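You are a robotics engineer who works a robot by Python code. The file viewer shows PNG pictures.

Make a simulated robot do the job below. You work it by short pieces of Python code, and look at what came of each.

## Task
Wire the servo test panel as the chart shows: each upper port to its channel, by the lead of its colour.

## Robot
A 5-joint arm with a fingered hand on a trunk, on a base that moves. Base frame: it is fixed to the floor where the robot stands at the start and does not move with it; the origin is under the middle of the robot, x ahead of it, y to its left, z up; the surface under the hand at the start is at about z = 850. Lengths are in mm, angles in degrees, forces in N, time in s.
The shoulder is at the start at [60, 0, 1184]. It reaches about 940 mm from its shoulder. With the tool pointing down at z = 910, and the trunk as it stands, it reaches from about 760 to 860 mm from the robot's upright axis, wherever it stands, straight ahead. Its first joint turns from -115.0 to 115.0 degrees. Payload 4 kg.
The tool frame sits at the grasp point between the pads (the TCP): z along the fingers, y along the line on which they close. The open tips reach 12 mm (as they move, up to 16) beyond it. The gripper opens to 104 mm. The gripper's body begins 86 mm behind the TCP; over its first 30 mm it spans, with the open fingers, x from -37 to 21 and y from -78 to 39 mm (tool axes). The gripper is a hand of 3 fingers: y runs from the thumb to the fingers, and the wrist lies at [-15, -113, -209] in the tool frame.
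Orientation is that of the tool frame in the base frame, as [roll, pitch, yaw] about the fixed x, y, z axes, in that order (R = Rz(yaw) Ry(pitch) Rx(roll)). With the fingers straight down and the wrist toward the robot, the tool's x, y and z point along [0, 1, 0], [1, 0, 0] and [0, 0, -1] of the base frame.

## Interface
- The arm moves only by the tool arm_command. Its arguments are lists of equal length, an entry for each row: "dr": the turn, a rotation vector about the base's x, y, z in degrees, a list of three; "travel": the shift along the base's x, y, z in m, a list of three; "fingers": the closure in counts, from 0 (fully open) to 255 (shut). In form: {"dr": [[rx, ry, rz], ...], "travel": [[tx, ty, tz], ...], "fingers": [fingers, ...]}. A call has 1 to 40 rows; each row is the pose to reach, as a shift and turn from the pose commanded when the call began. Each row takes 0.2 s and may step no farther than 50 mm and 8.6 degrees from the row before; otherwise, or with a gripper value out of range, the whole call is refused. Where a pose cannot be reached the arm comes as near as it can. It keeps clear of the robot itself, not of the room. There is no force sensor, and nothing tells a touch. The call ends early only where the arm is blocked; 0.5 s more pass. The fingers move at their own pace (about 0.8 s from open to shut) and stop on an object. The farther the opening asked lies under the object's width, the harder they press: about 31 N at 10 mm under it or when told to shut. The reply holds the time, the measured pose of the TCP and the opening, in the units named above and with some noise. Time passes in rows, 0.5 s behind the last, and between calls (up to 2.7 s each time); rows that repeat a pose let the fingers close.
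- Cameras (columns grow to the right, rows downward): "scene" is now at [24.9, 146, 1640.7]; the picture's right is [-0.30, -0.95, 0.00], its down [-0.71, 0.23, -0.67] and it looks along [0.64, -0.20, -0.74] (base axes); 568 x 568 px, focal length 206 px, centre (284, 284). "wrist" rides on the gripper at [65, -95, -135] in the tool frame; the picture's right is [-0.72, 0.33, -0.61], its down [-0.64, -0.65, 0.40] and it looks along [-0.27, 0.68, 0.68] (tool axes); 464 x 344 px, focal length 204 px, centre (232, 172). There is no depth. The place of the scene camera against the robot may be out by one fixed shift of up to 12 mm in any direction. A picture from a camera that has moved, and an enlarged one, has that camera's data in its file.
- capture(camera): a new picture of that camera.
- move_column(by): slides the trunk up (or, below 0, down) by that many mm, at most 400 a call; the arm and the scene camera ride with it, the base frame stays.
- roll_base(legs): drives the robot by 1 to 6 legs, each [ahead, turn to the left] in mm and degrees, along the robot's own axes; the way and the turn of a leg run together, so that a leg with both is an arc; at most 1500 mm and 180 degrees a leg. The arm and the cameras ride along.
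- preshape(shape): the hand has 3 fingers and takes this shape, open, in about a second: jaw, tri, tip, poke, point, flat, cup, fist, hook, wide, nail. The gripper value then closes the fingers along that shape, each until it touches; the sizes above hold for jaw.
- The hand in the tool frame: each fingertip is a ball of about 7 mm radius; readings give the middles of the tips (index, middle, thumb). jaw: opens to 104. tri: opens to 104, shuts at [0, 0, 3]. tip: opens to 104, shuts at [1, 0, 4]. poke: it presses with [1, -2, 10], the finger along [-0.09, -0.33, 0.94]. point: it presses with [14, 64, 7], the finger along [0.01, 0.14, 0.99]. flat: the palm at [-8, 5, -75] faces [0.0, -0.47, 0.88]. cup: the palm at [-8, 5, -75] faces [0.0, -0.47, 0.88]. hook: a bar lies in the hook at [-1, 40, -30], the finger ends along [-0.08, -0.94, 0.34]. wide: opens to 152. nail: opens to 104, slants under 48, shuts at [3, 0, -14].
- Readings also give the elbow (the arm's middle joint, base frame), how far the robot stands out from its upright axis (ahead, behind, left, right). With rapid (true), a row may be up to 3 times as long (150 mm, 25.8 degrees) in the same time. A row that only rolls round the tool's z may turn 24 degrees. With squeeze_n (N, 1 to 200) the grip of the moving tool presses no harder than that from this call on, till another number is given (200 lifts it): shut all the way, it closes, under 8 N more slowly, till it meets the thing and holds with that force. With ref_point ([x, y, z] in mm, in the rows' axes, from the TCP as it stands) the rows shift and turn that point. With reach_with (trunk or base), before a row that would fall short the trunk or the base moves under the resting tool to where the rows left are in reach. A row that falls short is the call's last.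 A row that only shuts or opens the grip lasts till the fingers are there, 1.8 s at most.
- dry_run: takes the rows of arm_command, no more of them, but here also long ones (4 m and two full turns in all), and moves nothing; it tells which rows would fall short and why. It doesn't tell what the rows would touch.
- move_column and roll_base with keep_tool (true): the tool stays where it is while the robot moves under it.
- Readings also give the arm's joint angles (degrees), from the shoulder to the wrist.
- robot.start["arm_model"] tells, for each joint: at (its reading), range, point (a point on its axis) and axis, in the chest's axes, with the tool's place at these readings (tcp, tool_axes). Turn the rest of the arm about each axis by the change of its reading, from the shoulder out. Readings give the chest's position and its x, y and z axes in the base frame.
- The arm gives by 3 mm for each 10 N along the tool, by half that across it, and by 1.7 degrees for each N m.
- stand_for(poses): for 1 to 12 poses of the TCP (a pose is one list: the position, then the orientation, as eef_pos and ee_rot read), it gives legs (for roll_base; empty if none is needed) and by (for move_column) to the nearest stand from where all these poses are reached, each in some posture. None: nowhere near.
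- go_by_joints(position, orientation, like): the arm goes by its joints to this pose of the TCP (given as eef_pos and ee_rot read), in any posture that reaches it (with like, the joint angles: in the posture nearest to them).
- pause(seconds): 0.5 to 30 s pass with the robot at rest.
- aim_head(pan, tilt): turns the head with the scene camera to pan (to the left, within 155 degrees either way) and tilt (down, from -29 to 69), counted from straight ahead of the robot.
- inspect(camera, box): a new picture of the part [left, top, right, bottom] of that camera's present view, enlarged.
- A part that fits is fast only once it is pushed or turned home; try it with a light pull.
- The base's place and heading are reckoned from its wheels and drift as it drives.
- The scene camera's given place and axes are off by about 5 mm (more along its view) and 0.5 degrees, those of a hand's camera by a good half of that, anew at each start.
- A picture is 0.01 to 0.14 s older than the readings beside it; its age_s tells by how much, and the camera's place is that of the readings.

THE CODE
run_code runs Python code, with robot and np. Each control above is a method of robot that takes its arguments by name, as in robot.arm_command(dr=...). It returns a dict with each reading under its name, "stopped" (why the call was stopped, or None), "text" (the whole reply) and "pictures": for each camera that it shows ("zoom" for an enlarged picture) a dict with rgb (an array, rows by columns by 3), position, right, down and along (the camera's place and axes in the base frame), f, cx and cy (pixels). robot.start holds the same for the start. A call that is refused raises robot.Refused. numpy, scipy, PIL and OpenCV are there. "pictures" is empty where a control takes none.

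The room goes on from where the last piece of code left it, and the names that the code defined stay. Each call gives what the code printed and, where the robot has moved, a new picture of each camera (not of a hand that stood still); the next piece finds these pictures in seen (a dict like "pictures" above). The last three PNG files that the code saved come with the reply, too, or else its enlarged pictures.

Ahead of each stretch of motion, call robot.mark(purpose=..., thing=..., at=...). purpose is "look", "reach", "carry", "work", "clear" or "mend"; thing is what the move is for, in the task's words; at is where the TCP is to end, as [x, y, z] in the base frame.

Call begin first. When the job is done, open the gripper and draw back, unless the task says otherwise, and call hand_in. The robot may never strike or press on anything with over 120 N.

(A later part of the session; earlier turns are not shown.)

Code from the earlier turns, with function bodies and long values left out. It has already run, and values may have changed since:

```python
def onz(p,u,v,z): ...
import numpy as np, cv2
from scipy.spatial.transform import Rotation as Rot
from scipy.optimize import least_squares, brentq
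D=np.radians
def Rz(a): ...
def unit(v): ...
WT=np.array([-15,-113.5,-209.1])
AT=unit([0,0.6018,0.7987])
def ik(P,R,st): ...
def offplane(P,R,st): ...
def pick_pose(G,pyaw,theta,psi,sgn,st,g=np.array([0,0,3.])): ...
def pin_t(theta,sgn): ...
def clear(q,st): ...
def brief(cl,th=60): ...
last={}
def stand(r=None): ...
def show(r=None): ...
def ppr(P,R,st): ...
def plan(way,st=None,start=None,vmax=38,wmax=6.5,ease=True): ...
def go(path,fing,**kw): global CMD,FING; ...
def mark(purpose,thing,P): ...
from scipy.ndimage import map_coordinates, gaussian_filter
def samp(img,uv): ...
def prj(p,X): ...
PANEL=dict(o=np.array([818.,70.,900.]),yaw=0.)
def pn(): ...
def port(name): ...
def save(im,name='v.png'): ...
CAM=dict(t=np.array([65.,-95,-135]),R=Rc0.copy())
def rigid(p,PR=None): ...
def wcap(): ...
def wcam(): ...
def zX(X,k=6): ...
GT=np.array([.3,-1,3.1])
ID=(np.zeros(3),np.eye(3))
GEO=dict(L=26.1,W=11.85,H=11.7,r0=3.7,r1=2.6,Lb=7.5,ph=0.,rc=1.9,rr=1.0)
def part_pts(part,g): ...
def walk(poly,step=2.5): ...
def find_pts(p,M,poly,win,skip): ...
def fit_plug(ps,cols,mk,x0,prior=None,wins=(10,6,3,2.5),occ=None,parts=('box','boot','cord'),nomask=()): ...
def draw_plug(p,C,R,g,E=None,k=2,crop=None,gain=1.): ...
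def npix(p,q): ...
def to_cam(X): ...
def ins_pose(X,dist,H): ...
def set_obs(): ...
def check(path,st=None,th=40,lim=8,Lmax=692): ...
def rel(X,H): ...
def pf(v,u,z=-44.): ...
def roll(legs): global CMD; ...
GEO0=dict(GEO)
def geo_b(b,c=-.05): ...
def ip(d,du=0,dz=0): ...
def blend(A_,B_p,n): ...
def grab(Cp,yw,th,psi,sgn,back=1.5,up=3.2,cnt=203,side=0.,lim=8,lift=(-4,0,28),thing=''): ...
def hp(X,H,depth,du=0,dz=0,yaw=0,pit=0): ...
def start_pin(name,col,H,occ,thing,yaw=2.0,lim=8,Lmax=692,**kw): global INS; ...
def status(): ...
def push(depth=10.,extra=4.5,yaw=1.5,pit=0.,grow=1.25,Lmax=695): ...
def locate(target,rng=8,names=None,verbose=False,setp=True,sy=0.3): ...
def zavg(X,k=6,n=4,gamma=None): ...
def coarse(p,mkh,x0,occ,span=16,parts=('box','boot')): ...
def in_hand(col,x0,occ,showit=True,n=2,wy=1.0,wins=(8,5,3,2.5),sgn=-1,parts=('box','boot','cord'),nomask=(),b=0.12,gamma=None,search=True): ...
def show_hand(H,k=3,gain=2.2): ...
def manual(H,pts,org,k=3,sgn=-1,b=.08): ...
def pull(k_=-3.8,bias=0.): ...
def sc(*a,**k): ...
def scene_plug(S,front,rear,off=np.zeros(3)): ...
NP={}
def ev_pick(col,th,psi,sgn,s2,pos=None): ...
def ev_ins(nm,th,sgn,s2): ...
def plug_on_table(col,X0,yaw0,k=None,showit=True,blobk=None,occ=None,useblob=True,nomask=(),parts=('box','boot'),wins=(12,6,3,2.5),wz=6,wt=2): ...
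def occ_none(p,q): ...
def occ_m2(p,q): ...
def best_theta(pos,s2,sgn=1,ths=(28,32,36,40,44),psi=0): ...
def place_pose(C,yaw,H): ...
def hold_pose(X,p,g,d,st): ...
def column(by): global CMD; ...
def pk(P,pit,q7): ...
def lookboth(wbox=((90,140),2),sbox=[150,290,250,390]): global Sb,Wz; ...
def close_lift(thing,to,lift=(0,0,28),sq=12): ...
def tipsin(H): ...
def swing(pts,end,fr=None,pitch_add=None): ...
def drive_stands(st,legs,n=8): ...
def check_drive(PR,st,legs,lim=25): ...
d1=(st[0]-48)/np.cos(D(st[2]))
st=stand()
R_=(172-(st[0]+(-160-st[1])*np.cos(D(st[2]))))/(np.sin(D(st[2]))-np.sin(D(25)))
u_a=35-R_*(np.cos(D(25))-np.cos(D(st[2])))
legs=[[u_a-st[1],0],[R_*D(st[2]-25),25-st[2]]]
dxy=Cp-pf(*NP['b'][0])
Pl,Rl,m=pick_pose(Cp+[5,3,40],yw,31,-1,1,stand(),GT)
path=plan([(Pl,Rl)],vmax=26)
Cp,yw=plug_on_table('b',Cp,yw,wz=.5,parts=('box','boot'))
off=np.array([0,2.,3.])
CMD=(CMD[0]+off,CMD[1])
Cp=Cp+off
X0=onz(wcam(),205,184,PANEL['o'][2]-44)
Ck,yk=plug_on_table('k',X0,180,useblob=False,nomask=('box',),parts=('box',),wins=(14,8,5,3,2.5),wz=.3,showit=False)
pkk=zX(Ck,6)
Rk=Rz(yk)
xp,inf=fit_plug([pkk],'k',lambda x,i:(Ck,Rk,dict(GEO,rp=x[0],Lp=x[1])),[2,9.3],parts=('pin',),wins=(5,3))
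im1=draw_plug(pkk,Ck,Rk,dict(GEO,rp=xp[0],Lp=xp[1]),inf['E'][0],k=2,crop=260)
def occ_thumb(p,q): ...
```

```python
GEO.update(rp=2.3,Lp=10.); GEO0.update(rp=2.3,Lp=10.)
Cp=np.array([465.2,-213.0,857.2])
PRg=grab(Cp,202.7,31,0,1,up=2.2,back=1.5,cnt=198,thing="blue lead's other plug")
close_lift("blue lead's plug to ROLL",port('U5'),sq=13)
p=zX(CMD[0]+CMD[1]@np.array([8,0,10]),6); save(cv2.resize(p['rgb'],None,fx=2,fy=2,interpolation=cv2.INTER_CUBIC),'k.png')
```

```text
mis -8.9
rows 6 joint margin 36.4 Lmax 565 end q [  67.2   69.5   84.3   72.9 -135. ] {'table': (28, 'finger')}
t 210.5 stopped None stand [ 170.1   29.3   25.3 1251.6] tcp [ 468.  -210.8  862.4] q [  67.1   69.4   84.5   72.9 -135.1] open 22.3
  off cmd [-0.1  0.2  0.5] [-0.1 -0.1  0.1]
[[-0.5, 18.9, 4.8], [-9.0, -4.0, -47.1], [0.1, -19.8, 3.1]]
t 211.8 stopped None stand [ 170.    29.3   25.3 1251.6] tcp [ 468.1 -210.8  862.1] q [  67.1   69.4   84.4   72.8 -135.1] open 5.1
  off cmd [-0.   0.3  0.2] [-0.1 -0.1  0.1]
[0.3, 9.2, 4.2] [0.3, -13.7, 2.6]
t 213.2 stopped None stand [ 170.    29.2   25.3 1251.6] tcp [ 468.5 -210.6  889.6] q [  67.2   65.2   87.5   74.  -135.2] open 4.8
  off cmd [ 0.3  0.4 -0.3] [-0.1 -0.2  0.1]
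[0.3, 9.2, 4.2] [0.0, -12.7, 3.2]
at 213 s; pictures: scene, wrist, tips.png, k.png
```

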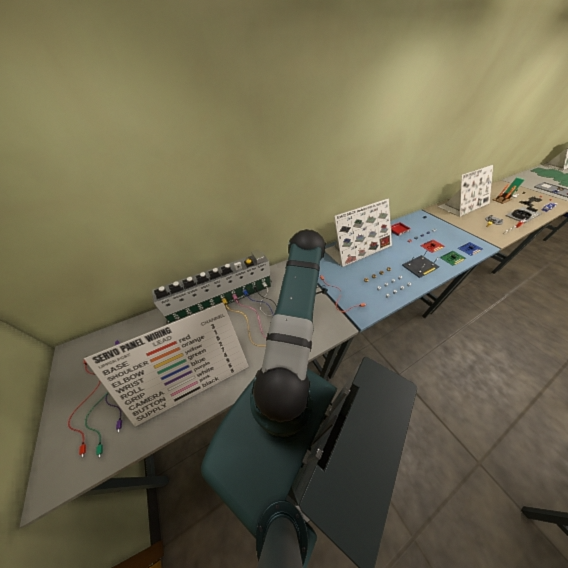

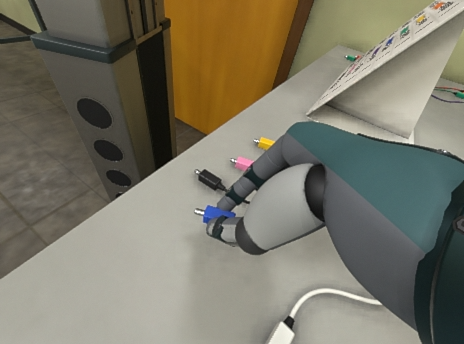

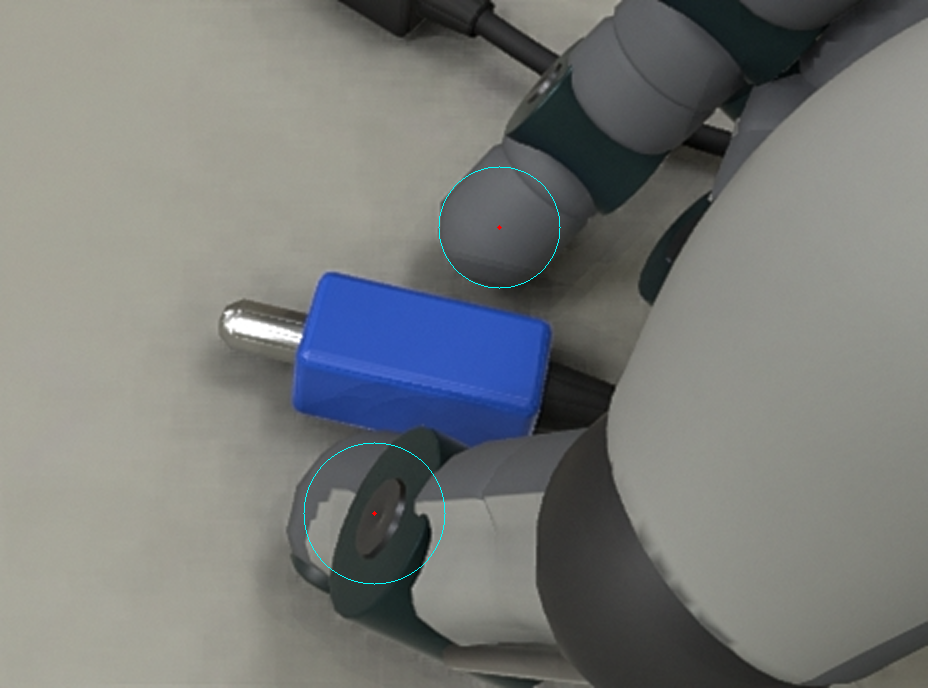

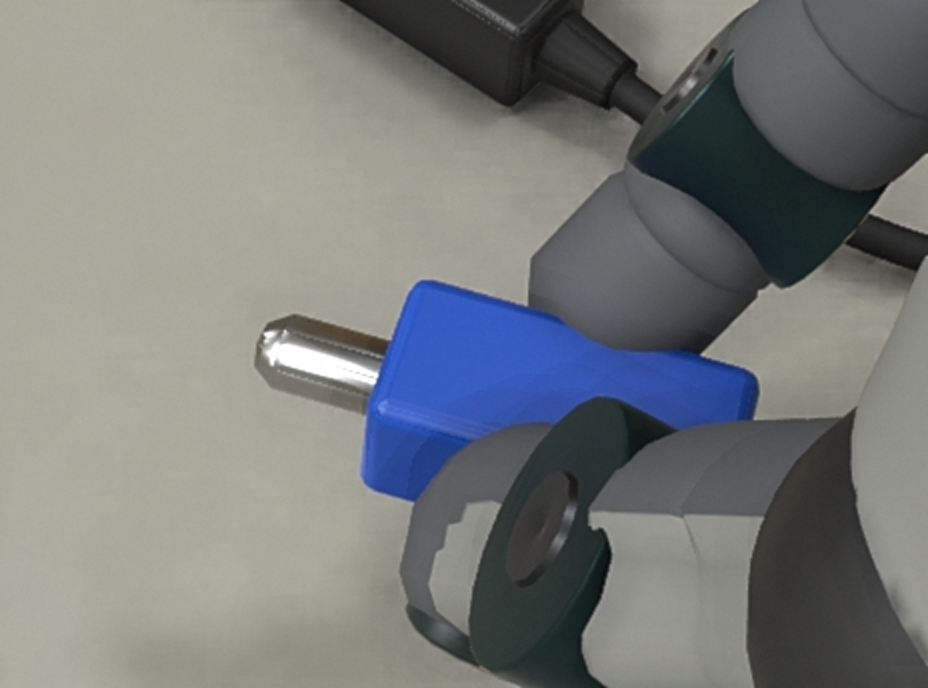

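```python
TH2=np.array([npix(p,np.array(q)/2) for q in [(392,600),(400,500),(450,440),(530,412),(560,415),(595,388),(680,412),(840,408),(850,250),(928,150),(928,688),(440,688)]],np.float32)
def occ_p(p,q):
    n=npix(p,q)
    if cv2.pointPolygonTest(TH2,tuple(map(float,n)),True)>-5: return True
    c=IDXN[0]; return np.linalg.norm(n-c)<47
IDXN=[npix(p,np.array([605,305])/2)]
_pp=part_pts
def part_pts(part,g):
    if part=='pin':
        a=np.arange(24)*np.pi/12; c=np.c_[0*a,np.cos(a),np.sin(a)]
        return np.concatenate([c*g['rp']+[g['L']/2,0,0],c*g['rp']+[g['L']/2+g['Lp']-g['ch'],0,0],c*g['rt']+[g['L']/2+g['Lp'],0,0]])
    return _pp(part,g)
for G_ in (GEO,GEO0): G_.update(rp=2.5,ch=1.6,rt=1.2,Lp=10.)
_fp=find_pts
def find_pin(p,poly,win,skip):
    img=p['rgb'].astype(float); Q0,N=walk(poly); ts=np.arange(-win,win+3.01,.5); out=[]
    for c,n in zip(Q0,N):
        if skip(c,n): continue
        Q=c+ts[:,None]*n; pr=gaussian_filter(samp(img,Q),(1.2,0)); gq=np.linalg.norm(np.gradient(pr,axis=0),axis=1)
        pkk=[i for i in range(1,len(ts)-1) if gq[i]>=gq[i-1] and gq[i]>gq[i+1] and gq[i]>max(4,.22*gq.max())]
        if pkk:
            i=pkk[-1]; dd=.5*(gq[i-1]-gq[i+1])/(gq[i-1]-2*gq[i]+gq[i+1]); out.append(Q[i]+n*.5*dd)
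    return np.array(out).reshape(-1,2)
src3=open('lib3.py').read(); a_=src3.index('def fit_plug'); b_=src3.index('def draw_plug')
exec(src3[a_:b_].replace("E.append({k:find_pts(p,None if k in nomask else Ms[i][k],sil(p,k,C,R,g),w,sk[k]) for k in parts})","E.append({k:(find_pin(p,sil(p,k,C,R,g),min(w,4),sk[k]) if k=='pin' else find_pts(p,None if k in nomask else Ms[i][k],sil(p,k,C,R,g),w,sk[k])) for k in parts})"))
pt=rigid(p,ID)
def hRp(x):
    p_=pin_t(x[0],1); y=np.array([0,1.,0]); return np.array([p_,y,np.cross(p_,y)]).T@Rz(x[1])@Rot.from_euler('x',x[2],degrees=True).as_matrix()
mk=lambda x,i:(x[:3],hRp(x[3:6]),dict(GEO,rp=x[6],Lp=x[7],ch=x[8],rt=x[9]))
x0=[-1,-1.5,8,31,0,0,2.5,10,1.6,1.2]; x0=coarse(pt,mk,x0,occ_p,parts=('box',))
for wy in (.05,2):
    x,inf=fit_plug([pt],'b',mk,x0,prior=lambda x:[(x[1]+1.4)*wy,(x[7]-10)*3],occ=occ_p,parts=('box','pin'),wins=(8,5,3,2.5,2.5)); C_,R_,g_=mk(x,0)
    print(x.round(2).tolist(),inf['cnt'],inf['inl'],inf['med'],'tip',(C_+23*R_[:,0]).round(2).tolist(),'sd',np.sqrt(np.diag(np.linalg.inv(inf['J'].T@inf['J']))).round(2).tolist())
    if wy<1: save(draw_plug(pt,C_,R_,g_,inf['E'][0],k=3,crop=420))
```

```text
[-0.56, -2.17, 7.7, 30.7, -6.34, 1.76, 2.72, 9.28, 1.67, -1.49] [{'box': 88, 'pin': 58}] 145 0.14 tip [19.1, -4.71, 19.37] sd [0.16, 0.26, 0.4, 0.69, 0.46, 1.49, 0.03, 0.11, 0.17, 0.13]
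[-0.67, -1.99, 7.98, 30.86, -6.26, 2.34, 2.72, 9.31, 1.67, -1.5] [{'box': 88, 'pin': 58}] 145 0.15 tip [18.96, -4.5, 19.71] sd [0.14, 0.22, 0.36, 0.74, 0.49, 1.61, 0.03, 0.11, 0.17, 0.13]
at 213 s; pictures: v.png
```

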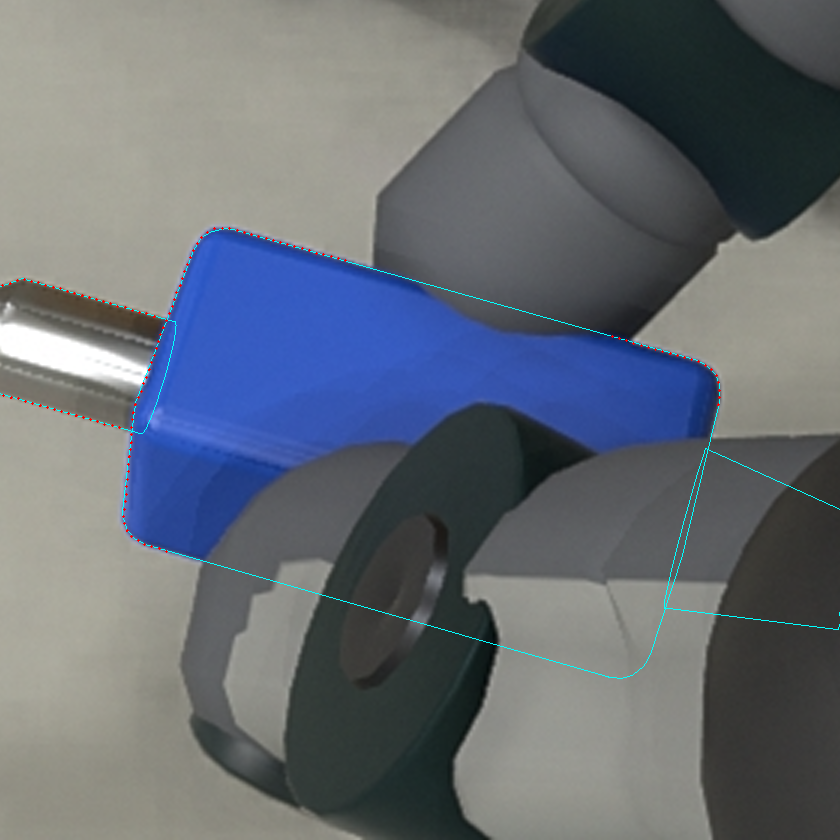

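```python
import inspect as _insp
show(); print(CMD[0], ppr(*CMD,stand()))
import re
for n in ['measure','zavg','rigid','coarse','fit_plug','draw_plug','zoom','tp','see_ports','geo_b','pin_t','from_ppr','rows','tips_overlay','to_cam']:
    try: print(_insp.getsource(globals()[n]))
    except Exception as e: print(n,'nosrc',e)
S=robot.capture(camera='scene')['pictures']['scene']; W=robot.capture(camera='wrist')['pictures']['wrist']
save(cv2.resize(S['rgb'],None,fx=2,fy=2,interpolation=cv2.INTER_CUBIC),'s.png'); save(cv2.resize(W['rgb'],None,fx=2,fy=2,interpolation=cv2.INTER_CUBIC),'w.png')
```

```text
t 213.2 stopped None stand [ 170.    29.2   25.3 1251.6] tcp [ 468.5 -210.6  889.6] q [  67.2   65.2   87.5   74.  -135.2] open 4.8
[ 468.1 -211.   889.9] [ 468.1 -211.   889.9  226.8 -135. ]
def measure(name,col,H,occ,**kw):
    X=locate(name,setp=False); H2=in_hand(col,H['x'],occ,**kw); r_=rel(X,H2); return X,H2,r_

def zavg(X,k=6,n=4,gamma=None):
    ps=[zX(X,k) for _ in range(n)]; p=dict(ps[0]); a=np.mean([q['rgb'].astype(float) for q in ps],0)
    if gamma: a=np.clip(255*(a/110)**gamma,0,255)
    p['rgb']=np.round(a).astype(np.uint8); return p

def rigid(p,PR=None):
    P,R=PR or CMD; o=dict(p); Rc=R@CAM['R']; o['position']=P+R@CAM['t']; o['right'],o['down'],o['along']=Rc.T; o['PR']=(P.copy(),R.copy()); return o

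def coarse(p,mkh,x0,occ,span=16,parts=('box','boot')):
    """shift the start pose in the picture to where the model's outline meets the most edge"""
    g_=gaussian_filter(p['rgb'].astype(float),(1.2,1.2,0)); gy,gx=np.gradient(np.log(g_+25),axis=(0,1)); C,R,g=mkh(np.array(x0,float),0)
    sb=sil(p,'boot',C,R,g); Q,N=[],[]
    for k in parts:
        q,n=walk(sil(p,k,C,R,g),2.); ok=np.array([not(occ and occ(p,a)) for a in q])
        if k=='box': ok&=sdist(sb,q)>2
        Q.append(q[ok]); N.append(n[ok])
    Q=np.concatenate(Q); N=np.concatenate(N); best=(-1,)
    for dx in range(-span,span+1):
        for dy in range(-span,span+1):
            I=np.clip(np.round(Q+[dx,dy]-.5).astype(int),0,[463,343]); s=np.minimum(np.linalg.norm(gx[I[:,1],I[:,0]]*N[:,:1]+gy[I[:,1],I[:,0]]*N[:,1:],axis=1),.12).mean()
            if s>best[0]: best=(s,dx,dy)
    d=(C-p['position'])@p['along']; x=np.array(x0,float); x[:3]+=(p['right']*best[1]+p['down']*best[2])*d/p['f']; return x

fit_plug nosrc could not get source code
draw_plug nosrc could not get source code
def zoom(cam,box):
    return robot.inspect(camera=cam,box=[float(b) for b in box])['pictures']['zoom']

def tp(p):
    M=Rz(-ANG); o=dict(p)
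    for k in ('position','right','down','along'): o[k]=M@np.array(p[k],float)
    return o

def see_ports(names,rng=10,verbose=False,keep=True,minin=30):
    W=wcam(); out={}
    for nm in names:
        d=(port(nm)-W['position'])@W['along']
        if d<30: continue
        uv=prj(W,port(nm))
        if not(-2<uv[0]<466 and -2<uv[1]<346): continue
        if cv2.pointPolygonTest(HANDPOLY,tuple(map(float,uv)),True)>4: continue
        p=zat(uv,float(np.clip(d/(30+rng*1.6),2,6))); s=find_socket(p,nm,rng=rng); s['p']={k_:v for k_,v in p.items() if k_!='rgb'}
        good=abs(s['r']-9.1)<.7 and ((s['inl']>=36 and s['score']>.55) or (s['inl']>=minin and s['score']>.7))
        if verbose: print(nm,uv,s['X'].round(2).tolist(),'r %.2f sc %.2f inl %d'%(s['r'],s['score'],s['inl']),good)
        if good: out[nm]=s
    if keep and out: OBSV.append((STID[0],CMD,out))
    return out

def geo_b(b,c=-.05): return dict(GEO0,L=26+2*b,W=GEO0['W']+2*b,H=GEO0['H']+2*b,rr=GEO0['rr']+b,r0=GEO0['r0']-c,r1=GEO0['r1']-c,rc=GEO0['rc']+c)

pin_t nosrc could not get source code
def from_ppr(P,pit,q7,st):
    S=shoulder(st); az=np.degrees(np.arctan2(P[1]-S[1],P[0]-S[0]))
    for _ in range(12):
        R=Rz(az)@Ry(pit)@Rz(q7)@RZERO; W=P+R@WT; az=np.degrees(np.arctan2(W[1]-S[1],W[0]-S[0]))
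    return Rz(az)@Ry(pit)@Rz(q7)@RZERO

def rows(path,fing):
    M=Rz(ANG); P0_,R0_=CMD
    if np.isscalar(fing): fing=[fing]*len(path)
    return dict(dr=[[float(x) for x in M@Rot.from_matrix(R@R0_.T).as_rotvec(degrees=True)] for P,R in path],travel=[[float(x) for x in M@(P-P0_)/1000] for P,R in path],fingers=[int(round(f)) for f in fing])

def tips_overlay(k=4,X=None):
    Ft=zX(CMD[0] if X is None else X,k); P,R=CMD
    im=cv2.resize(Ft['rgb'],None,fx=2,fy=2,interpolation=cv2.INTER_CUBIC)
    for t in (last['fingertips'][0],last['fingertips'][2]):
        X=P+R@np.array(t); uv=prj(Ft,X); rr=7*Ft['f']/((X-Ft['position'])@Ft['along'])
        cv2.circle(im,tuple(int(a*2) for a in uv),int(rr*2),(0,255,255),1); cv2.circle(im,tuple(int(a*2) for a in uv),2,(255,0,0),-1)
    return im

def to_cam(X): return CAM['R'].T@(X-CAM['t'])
at 213 s; pictures: s.png, w.png
```

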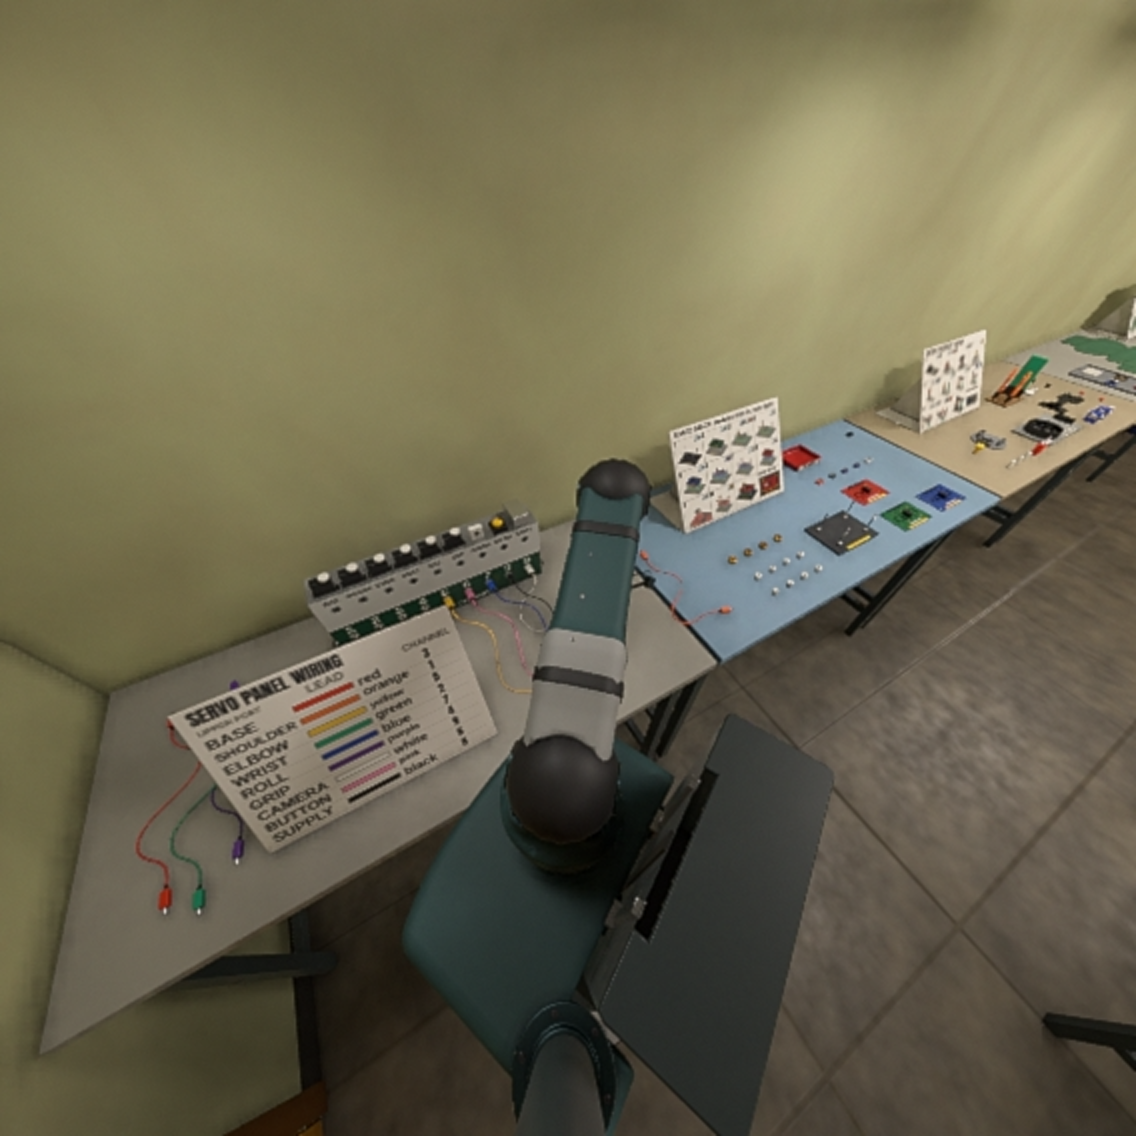

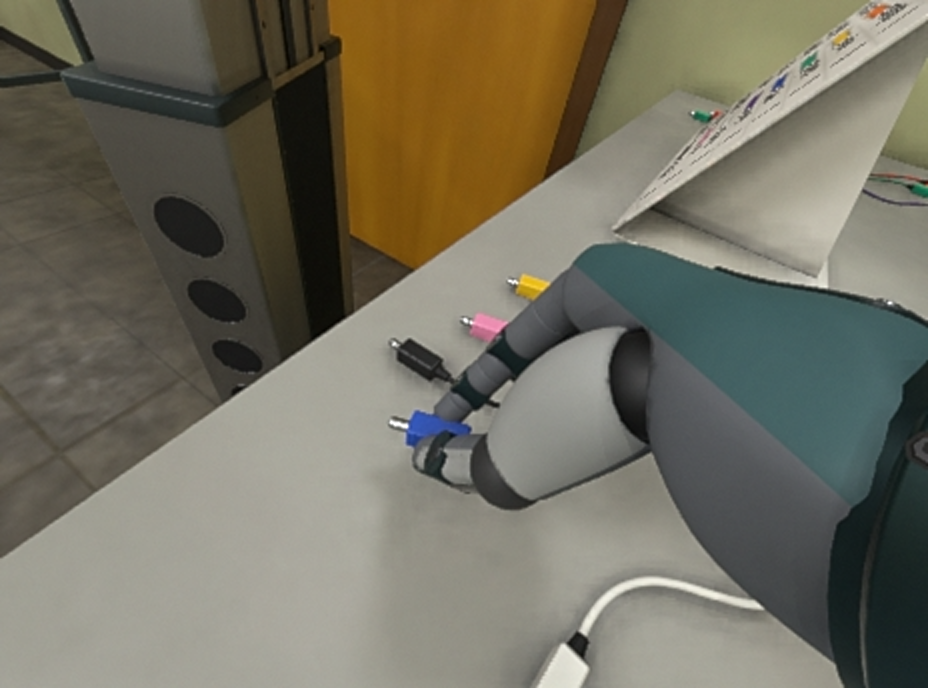

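```python
for G_ in (GEO,GEO0): G_.update(rp=2.72,Lp=9.3,ch=1.67,rt=1.5)
KM=dict(sgn=1,parts=('box','pin'),b=0,wy=.5)
Hb=in_hand('b',np.array([-0.6,-2.1,7.8,30.7,-6.3,2]),occ_p,n=4,**KM); tipsin(Hb)
print(last['fingertips'])
X=port('U5'); print(X)
for dist in (30,7,-10):
    PR=ins_pose(X,dist,Hb); q,o,L=ik(*PR,stand()); print(dist,PR[0],q,L,brief(clear(q,stand()),60))
print([ (n,port(n).round(0)) for n in ('L7','L8','L9','U7','U8','U9')])
import os
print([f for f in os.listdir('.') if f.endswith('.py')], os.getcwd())
```

```text
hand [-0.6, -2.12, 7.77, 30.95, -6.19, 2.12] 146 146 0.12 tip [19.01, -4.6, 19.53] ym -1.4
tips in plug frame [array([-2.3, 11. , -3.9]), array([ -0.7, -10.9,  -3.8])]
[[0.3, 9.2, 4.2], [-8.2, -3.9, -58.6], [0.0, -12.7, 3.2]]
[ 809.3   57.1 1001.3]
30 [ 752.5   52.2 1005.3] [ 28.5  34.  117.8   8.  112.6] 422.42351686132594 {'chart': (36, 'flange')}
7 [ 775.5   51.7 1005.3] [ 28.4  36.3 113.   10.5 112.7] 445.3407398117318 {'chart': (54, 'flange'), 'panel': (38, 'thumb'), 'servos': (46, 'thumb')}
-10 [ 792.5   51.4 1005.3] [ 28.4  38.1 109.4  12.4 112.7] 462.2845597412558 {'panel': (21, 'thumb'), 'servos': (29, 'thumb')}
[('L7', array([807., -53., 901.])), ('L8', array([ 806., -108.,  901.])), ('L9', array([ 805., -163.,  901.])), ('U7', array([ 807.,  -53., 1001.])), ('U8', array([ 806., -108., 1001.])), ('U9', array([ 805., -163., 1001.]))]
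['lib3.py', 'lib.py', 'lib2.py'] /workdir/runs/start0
at 213 s; pictures: hand.png
```

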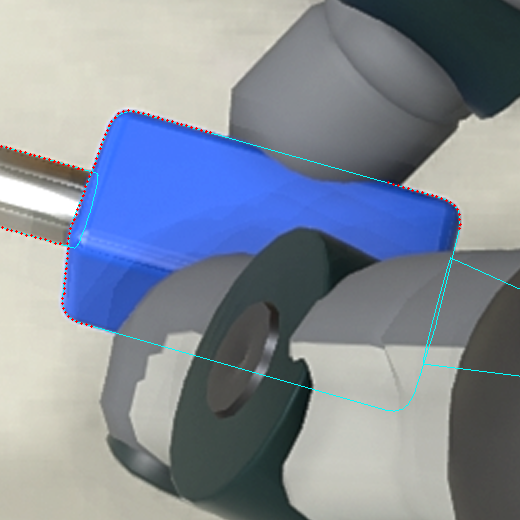

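```python
s=open('lib.py').read(); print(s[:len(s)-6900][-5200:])
def roots(X,p,g,d,st):
    p=unit(p); d=unit(d); e1=unit(AT-(AT@d)*d); dn=np.array([0,0,-1.]); f1=unit(dn-(dn@p)*p)
    Rb=np.array([p,f1,np.cross(p,f1)]).T@np.array([d,e1,np.cross(d,e1)])
    Rr=lambda r: Rot.from_rotvec(p*D(r)).as_matrix()@Rb; f=lambda r: offplane(X-Rr(r)@g,Rr(r),st)
    rs=np.arange(-180,181,10.); fs=[f(r) for r in rs]
    for i in range(len(rs)-1):
        if fs[i]*fs[i+1]<=0:
            r=brentq(f,rs[i],rs[i+1]); R=Rr(r); P=X-R@g; q,o,L=ik(P,R,st); print('r %.1f'%r,q,'axes',R.round(2).T.tolist(),brief(clear(q,st),60),'cam',(P+R@CAM['t']).round(0))
roots(port('U5')-pn()*7,pn(),Hb['tip'],Hb['d'],stand())
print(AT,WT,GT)
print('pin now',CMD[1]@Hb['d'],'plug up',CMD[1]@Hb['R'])
```

```text
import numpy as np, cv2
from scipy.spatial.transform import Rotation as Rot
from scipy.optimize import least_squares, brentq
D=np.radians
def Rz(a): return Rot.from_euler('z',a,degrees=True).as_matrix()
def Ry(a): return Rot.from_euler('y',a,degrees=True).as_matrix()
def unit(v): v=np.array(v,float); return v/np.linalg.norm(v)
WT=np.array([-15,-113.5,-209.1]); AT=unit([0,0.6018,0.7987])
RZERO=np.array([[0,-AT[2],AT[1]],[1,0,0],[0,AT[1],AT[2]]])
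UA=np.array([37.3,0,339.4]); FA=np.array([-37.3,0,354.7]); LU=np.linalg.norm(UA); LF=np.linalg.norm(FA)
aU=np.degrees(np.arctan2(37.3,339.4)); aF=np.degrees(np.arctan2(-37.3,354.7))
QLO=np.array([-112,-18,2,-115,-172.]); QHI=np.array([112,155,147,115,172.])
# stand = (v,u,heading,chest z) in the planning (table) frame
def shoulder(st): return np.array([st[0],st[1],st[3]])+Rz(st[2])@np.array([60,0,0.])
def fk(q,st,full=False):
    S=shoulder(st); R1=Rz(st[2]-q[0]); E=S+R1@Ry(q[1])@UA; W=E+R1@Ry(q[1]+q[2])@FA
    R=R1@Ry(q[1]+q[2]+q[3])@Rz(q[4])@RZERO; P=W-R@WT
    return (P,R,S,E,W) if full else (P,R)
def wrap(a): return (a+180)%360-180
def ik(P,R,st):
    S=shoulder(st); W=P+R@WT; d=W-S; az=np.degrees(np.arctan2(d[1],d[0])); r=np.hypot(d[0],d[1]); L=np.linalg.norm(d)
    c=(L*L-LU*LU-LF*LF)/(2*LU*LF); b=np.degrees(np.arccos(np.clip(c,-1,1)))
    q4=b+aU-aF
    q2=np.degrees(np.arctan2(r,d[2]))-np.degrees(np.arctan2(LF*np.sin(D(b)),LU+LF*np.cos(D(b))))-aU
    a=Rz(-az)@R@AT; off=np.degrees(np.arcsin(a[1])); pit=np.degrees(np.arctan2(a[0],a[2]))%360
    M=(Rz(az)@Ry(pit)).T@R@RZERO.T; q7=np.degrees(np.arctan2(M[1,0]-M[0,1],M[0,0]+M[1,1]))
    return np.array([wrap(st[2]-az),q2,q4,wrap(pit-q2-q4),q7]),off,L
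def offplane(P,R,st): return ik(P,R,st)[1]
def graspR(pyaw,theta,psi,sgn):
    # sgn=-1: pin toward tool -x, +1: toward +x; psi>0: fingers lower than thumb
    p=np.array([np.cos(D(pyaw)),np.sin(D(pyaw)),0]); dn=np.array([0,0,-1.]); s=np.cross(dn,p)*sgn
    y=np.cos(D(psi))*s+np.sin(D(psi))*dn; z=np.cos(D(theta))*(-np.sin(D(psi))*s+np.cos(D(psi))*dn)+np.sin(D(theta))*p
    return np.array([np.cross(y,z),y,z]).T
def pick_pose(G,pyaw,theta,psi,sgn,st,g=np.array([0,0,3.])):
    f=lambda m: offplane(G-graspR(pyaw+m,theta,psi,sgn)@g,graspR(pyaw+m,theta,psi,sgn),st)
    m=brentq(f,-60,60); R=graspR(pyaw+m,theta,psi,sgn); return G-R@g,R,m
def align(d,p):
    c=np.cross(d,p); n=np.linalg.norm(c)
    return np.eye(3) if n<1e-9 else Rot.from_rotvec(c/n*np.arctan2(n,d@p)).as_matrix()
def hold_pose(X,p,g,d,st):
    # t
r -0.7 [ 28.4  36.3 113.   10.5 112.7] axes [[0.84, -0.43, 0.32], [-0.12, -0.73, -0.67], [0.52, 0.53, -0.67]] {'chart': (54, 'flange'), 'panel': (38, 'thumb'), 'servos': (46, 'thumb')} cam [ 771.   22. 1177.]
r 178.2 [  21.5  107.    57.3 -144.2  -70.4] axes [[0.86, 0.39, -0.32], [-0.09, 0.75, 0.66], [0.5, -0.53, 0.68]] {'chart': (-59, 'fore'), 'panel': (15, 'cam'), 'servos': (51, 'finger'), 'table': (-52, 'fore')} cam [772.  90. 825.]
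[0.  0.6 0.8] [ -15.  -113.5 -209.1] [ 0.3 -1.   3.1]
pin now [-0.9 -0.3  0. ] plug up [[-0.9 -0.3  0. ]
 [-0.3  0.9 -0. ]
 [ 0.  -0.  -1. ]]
at 213 s; pictures: none, as the robot has not moved
```

```python
X=port('U5'); end=ins_pose(X,24,Hb)
way=swing([(485,-190,940),(550,-130,1010),(640,-65,1035),(712,5,1022)],end,fr=[.1,.38,.68,.9])+[end]
path=plan(way,vmax=34,wmax=7.6); check(path,lim=15)
A7=port('L7')-pn()*34
print([int(np.linalg.norm(P+R@(Hb['C']-Hb['d']*21)-A7)) for P,R in path[::4]])
mark("carry","blue lead's second plug to ROLL",end[0])
go(path,255); print(last['fingertips'])
locate('U5',rng=14,verbose=True)
Hb=in_hand('b',Hb['x'],occ_p,n=4,**KM); rel(port('U5'),Hb)
```

```text
rows 32 joint margin 28.8 Lmax 549 end q [ 28.5  34.6 116.6   8.7 112.6] {}
[323, 298, 277, 256, 235, 209, 177, 151]
t 220.0 stopped None stand [ 170.1   29.5   25.3 1251.6] tcp [ 759.4   51.9 1006.1] q [ 28.5  34.5 116.4   9.  112.5] open 6.5
  off cmd [ 0.9 -0.2  0.8] [0.1 0.2 0.1]
[[2.6, 9.1, 3.3], [-8.7, -2.3, -59.2], [0.5, -12.3, 1.7]]
L2 [159.7 314.3] [812.61, 231.81, 887.29] r 9.31 sc 0.73 inl 43 True
L3 [170.9 273.9] [811.51, 174.01, 888.27] r 9.28 sc 0.75 inl 41 True
L4 [182.1 234. ] [810.42, 116.88, 888.67] r 9.22 sc 0.76 inl 47 True
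L5 [193.1 194.5] [809.34, 59.95, 911.17] r 7.86 sc 0.72 inl 32 False
L6 [204.  155.4] [808.25, 3.04, 911.78] r 7.38 sc 0.68 inl 41 False
L7 [214.8 116.7] [807.09, -58.09, 910.82] r 8.60 sc 0.39 inl 8 False
L8 [225.4  78.5] [806.11, -109.56, 911.8] r 7.36 sc 0.57 inl 32 False
L9 [236.   40.6] [805.05, -164.94, 913.28] r 7.23 sc 0.46 inl 29 False
U3 [131.7 328.1] [811.51, 174.35, 991.42] r 9.39 sc 0.83 inl 53 True
U4 [149.5 265. ] [810.42, 116.93, 991.87] r 9.32 sc 0.84 inl 56 True
U5 [167.  202.8] [809.33, 59.71, 992.18] r 9.35 sc 0.83 inl 58 True
U6 [184.2 141.7] [808.25, 2.81, 992.66] r 9.23 sc 0.85 inl 52 True
U7 [201.2  81.7] [807.17, -53.73, 993.06] r 9.26 sc 0.84 inl 59 True
U8 [217.8  22.6] [806.1, -110.04, 993.51] r 9.21 sc 0.86 inl 44 True
locate U5 L2L3L4U3U4U5U6U7U8 [807.44, 58.45, 998.51, 0.07, -0.07, -0.95] moved [-1.84, 1.37, -2.81] sd [0.03, 0.04, 0.06] res 0.4
hand [0.2, -1.23, 7.28, 28.12, -7.42, 5.63] 150 127 0.18 tip [20.31, -4.2, 18.03] ym -1.3
tip rel socket [-21.84, -2.92, 3.96] dir err [-1.1, 2.9]
at 220 s; pictures: scene, wrist, hand.png
```

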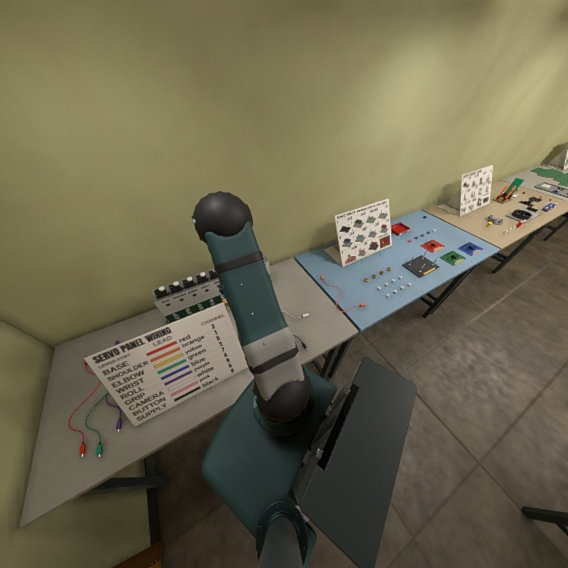

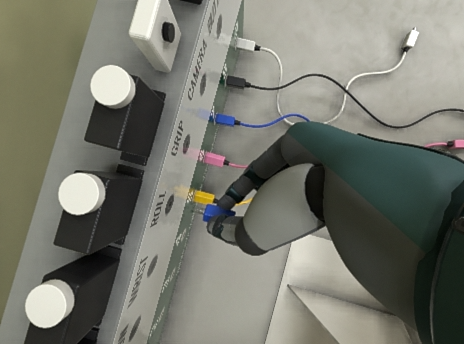

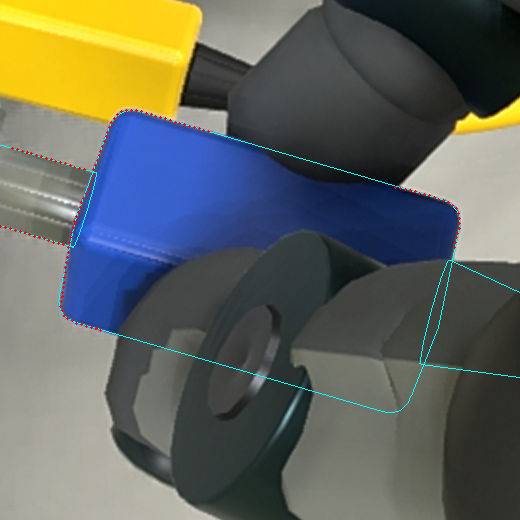

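```python
x0b=np.array([-0.6,-2.12,7.77,30.95,-6.19,2.12])
for parts in (('box',),('box','pin')):
    H_=in_hand('b',x0b,occ_p,n=6,sgn=1,parts=parts,b=0,wy=.5,search=False,wins=(3,2.5)); rel(port('U5'),H_)
p=H_['pic']; C_=H_['C']; c=prj(p,C_+H_['d']*8)
im=draw_plug(p,C_,H_['R'],geo_b(0,0),None,k=3,gain=1.3); c=(c*3).astype(int)
save(im[max(0,c[1]-330):c[1]+330,max(0,c[0]-480):c[0]+480],'a.png')
im=cv2.resize(np.clip(p['rgb']*1.5,0,255).astype(np.uint8),None,fx=3,fy=3,interpolation=cv2.INTER_CUBIC)
save(im[max(0,c[1]-330):c[1]+330,max(0,c[0]-480):c[0]+480],'b.png')
```

```text
hand [0.06, -1.09, 7.51, 29.27, -7.22, 2.87] 72 71 0.15 tip [19.96, -3.98, 18.67] ym -1.3
tip rel socket [-21.84, -2.6, 3.27] dir err [-0.5, 1.9]
hand [0.17, -1.84, 6.89, 30.38, -8.14, 7.1] 100 76 0.3 tip [19.81, -5.09, 18.41] ym -1.3
tip rel socket [-21.98, -1.85, 4.15] dir err [0.9, 1.7]
at 220 s; pictures: hand.png, a.png, b.png
```

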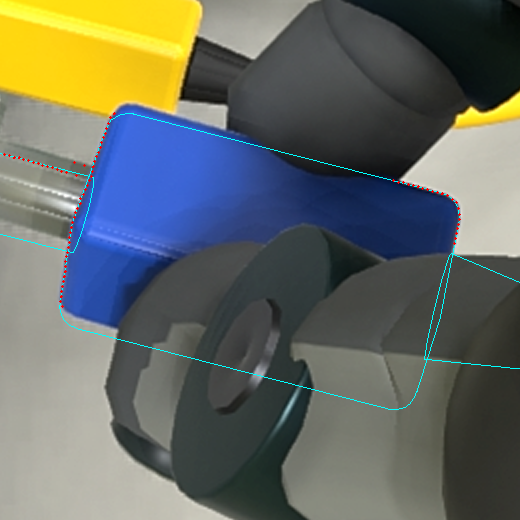

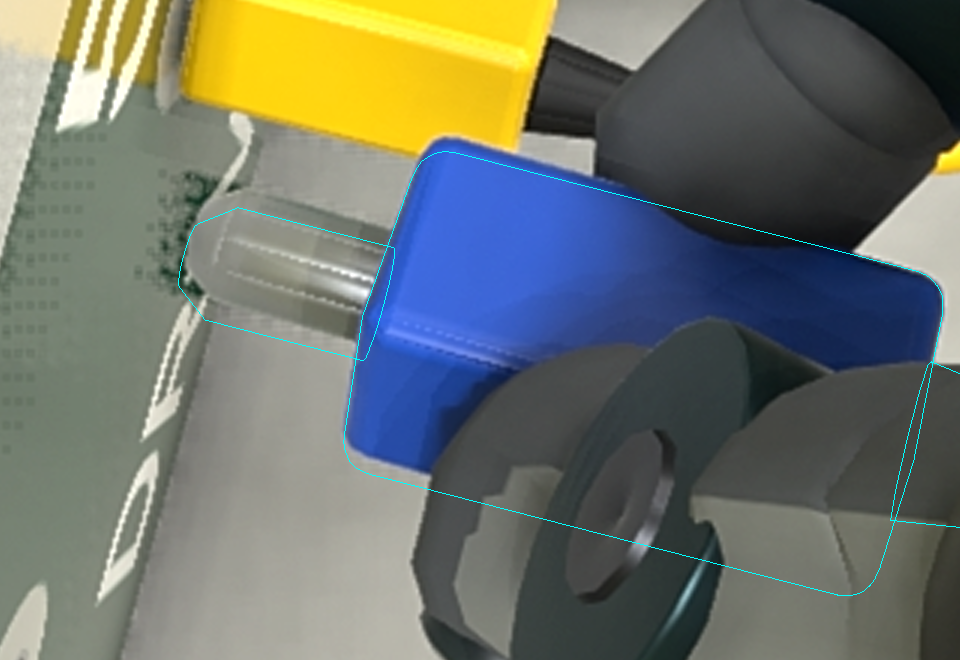

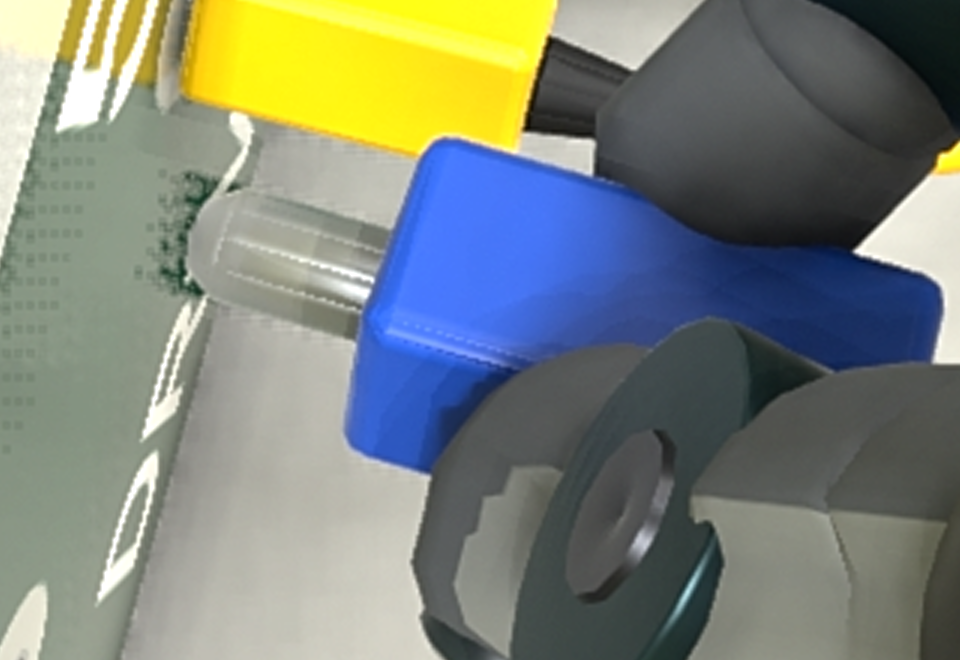

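```python
def hRm(x,sgn=1):
    p=pin_t(x[0],sgn); y=np.array([0,1.,0]); return np.array([p,y,np.cross(p,y)]).T@Rz(x[1])@Rot.from_euler('x',x[2],degrees=True).as_matrix()
def in_hand_m(col,x0,occ=None,n=5,b=0,gamma=None,nomask=(),pin=True,showit=True,pri=(.15,.1,.15),wy=.5,search=True,wins=(8,5,3,2.5),**_):
    occ=occ or occ_p; x0=np.array(x0,float)
    p=rigid(zavg(CMD[0]+CMD[1]@(x0[:3]+hRm(x0[3:])[:,0]*4),6,n,gamma),ID); g=geo_b(b,0)
    mkh=lambda x,i:(x[:3],hRm(x[3:6]),g); ym=(last['fingertips'][0][1]+last['fingertips'][2][1])/2+.3
    pr=lambda x:np.r_[(x[1]-ym)*wy,(x[3:6]-x0[3:6])*np.array(pri)]
    x=coarse(p,mkh,x0,occ,parts=('box',)) if search else x0
    x,inf=fit_plug([p],col,mkh,x,prior=pr,occ=occ,wins=wins,parts=('box',),nomask=nomask); xa=x.copy()
    if pin: x,inf=fit_plug([p],col,mkh,x,prior=pr,occ=occ,wins=(3,2.5,2),parts=('box','pin'),nomask=nomask)
    C_,R_,_=mkh(x,0); tip=C_+R_[:,0]*23
    cov=np.linalg.inv(inf['J'].T@inf['J'])*.3**2; Jt=np.array([((x+e)[:3]+hRm((x+e)[3:])[:,0]*23-tip)/.01 for e in np.eye(6)*.01]).T; Mw=CMD[1]@Jt
    print('hand',x.round(2).tolist(),inf['cnt'],inf['inl'],inf['med'],'tip',tip.round(2).tolist(),'sd(v,u,z)',np.sqrt(np.diag(Mw@cov@Mw.T)).round(2).tolist(),'box only',xa.round(1).tolist(),'ym %.1f'%ym)
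    if showit:
        im=draw_plug(p,C_,R_,g,inf['E'][0],k=2,gain=1. if gamma else 1.4); c=(prj(p,C_+R_[:,0]*5)*2).astype(int); save(im[max(0,c[1]-210):c[1]+210,max(0,c[0]-340):c[0]+340],'hand.png')
    return dict(x=x,C=C_,R=R_,tip=tip,d=R_[:,0],ym=ym,Cc=to_cam(C_),pic=p)
for i in range(2):
    Hb=in_hand_m('b',x0b); rel(port('U5'),Hb)
```

```text
hand [0.23, -1.28, 7.23, 28.06, -7.43, 5.5] [{'box': 90, 'pin': 59}] 124 0.18 tip [20.36, -4.25, 17.96] sd(v,u,z) [0.01, 0.03, 0.16] box only [0.1, -1.1, 7.5, 28.9, -7.0, 6.1] ym -1.3
tip rel socket [-21.83, -2.94, 4.06] dir err [-1.2, 3.0]
hand [0.23, -1.28, 7.23, 28.06, -7.43, 5.49] [{'box': 91, 'pin': 59}] 125 0.19 tip [20.36, -4.25, 17.95] sd(v,u,z) [0.01, 0.03, 0.16] box only [0.1, -1.1, 7.5, 28.9, -7.0, 6.1] ym -1.3
tip rel socket [-21.83, -2.94, 4.06] dir err [-1.2, 3.0]
at 220 s; pictures: hand.png
```

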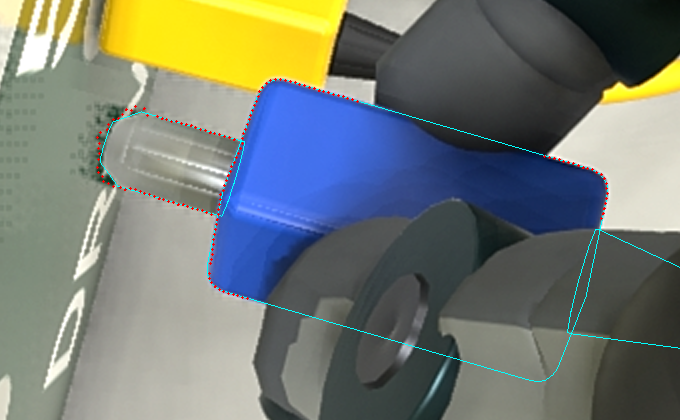

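```python
def measure(name,col,H,occ,mirror=False,**kw):
    X=locate(name,setp=False); H2=in_hand_m(col,H['x'],occ,**kw) if mirror else in_hand(col,H['x'],occ,**kw); r_=rel(X,H2); return X,H2,r_
def start_pin(name,col,H,occ,thing,yaw=2.0,lim=8,Lmax=692,dz=0.,**kw):
    global INS
    X=port(name).copy(); INS=dict(X=X,H=H,name=name,col=col,occ=occ,thing=thing,kw=kw,lim=lim)
    mark("work",thing,hp(X,H,10)[0]); check([hp(X,H,d,yaw=yaw) for d in (-3,15)],lim=lim,Lmax=Lmax)
    a=hp(X,H,-2.5,yaw=yaw,dz=dz); far=-(CMD[0]+CMD[1]@H['tip']-X)@pn()
    pre=blend(CMD,a,2) if far<10 else blend(CMD,hp(X,H,-7,yaw=yaw,dz=dz),int(np.ceil((far-7)/8)))+[a]
    go(pre+[hp(X,H,d,yaw=yaw,du=u_,dz=dz) for d,u_ in ((-.5,0),(1.5,0),(4,-.2*yaw),(6.5,-.4*yaw))],255)
    return status()
start_pin('U5','b',Hb,occ_p,"blue plug into ROLL",yaw=-1.,dz=.2,mirror=True)
```

```text
rows 2 joint margin 36.7 Lmax 476 end q [ 28.1  39.2 106.3  17.3 112.9] {'panel': (14, 'thumb'), 'servos': (21, 'thumb')}
t 221.7 stopped None stand [ 169.4   28.7   25.3 1252.9] tcp [ 785.2   55.7 1004. ] q [ 28.1  38.2 108.5  16.2 112.9] open 7.1
  off cmd [-1.9  0.8  1.2] [-0.  -0.  -0.2]
locate U5  [807.44, 58.45, 998.51, 0.0, 0.0, -0.95] moved [0.0, 0.0, 0.0] sd [10.0, 10.0, 10.0] res -1.0
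hand [-0.56, -0.76, 7.04, 27.6, -7.91, 7.72] [{'box': 90, 'pin': 53}] 115 0.23 tip [19.63, -3.93, 17.59] sd(v,u,z) [0.01, 0.03, 0.17] box only [-0.6, -0.6, 7.2, 27.9, -7.6, 7.9] ym -1.2
tip rel socket [5.65, 0.27, 0.03] dir err [-1.0, 0.7]
  lag [0. 0. 0.] tips [0.5, 9.2, 3.6] [0.0, -12.1, 1.5]
at 222 s; pictures: scene, wrist, hand.png
```

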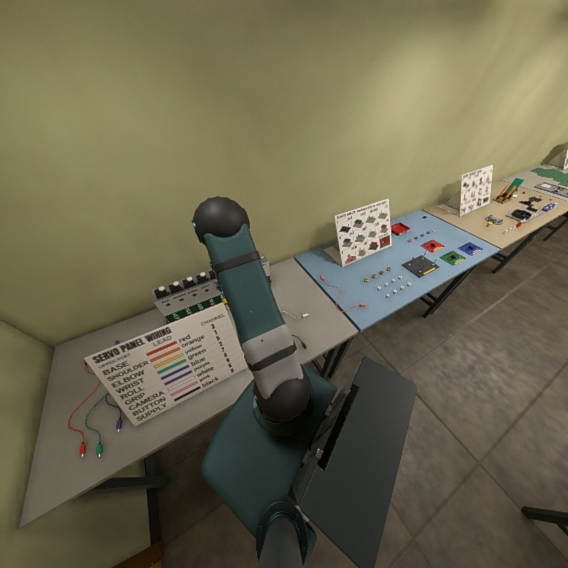

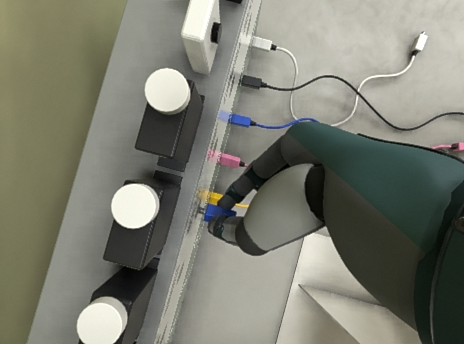

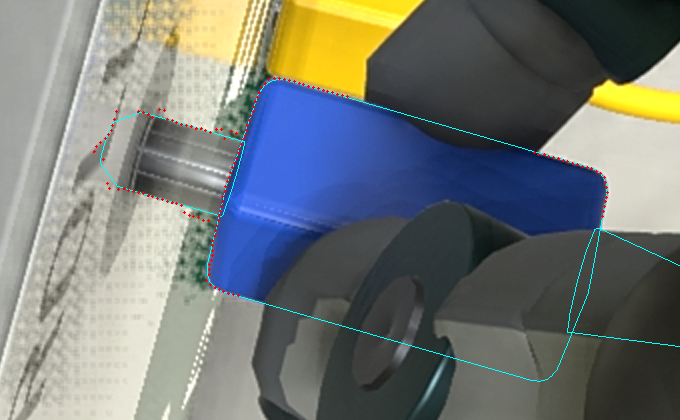

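```python
def ticks(H=None,k=3,gain=1.3):
    H=H or INS['H']; p=H['pic']; im=cv2.resize(np.clip(p['rgb']*gain,0,255).astype(np.uint8),None,fx=k,fy=k,interpolation=cv2.INTER_CUBIC)
    v=unit(np.cross(H['d'],H['C']-p['position']))
    for t in range(0,11):
        a=H['C']+H['d']*(13+t); L_=9 if t%5==0 else 7.5
        cv2.line(im,tuple((prj(p,a+v*6.3)*k).astype(int).tolist()),tuple((prj(p,a+v*L_)*k).astype(int).tolist()),(255,0,0),1)
        cv2.line(im,tuple((prj(p,a-v*6.3)*k).astype(int).tolist()),tuple((prj(p,a-v*L_)*k).astype(int).tolist()),(255,0,0),1)
    c=(prj(p,H['C']+H['d']*10)*k).astype(int); save(im[max(0,c[1]-260):c[1]+260,max(0,c[0]-400):c[0]+400],'hand.png')
def setgap(gap):
    r=INS['r'].copy(); d=10-gap; INS['lag']=INS['lag']+np.array([r[0]-d,r[1],r[2]]); INS['r']=np.array([d,0,0.]); print('depth',d,'lag',INS['lag'])
setgap(6.5); INS['kw']['pin']=False
push(extra=4.5,yaw=-1.,pit=0); ticks()
```

```text
depth 3.5 lag [2.1 0.3 0. ]
rows 5 joint margin 39.6 Lmax 480 end q [ 27.9  39.6 105.5  18.4 113. ] {'panel': (13, 'thumb'), 'servos': (21, 'thumb')}
t 223.1 stopped None stand [ 168.4   28.7   25.3 1250.8] tcp [ 792.4   54.1 1003.4] q [ 28.1  38.9 106.4  18.4 112.9] open 5.4
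  off cmd [-3.5 -0.6  0.3] [0.  0.3 0.1]
locate U5  [807.44, 58.45, 998.51, 0.0, 0.0, -0.95] moved [0.0, 0.0, 0.0] sd [10.0, 10.0, 10.0] res -1.0
hand [-3.41, 0.28, 6.71, 28.88, -7.63, 6.04] [{'box': 79}] 76 0.1 tip [16.55, -2.77, 17.72] sd(v,u,z) [0.01, 0.04, 0.2] box only [-3.4, 0.3, 6.7, 28.9, -7.6, 6.0] ym -0.5
tip rel socket [11.71, 0.84, -1.62] dir err [-0.3, -1.1]
  lag [0. 0. 0.] tips [0.3, 9.7, 5.7] [-1.6, -11.3, 2.2]
at 223 s; pictures: scene, wrist, hand.png
```

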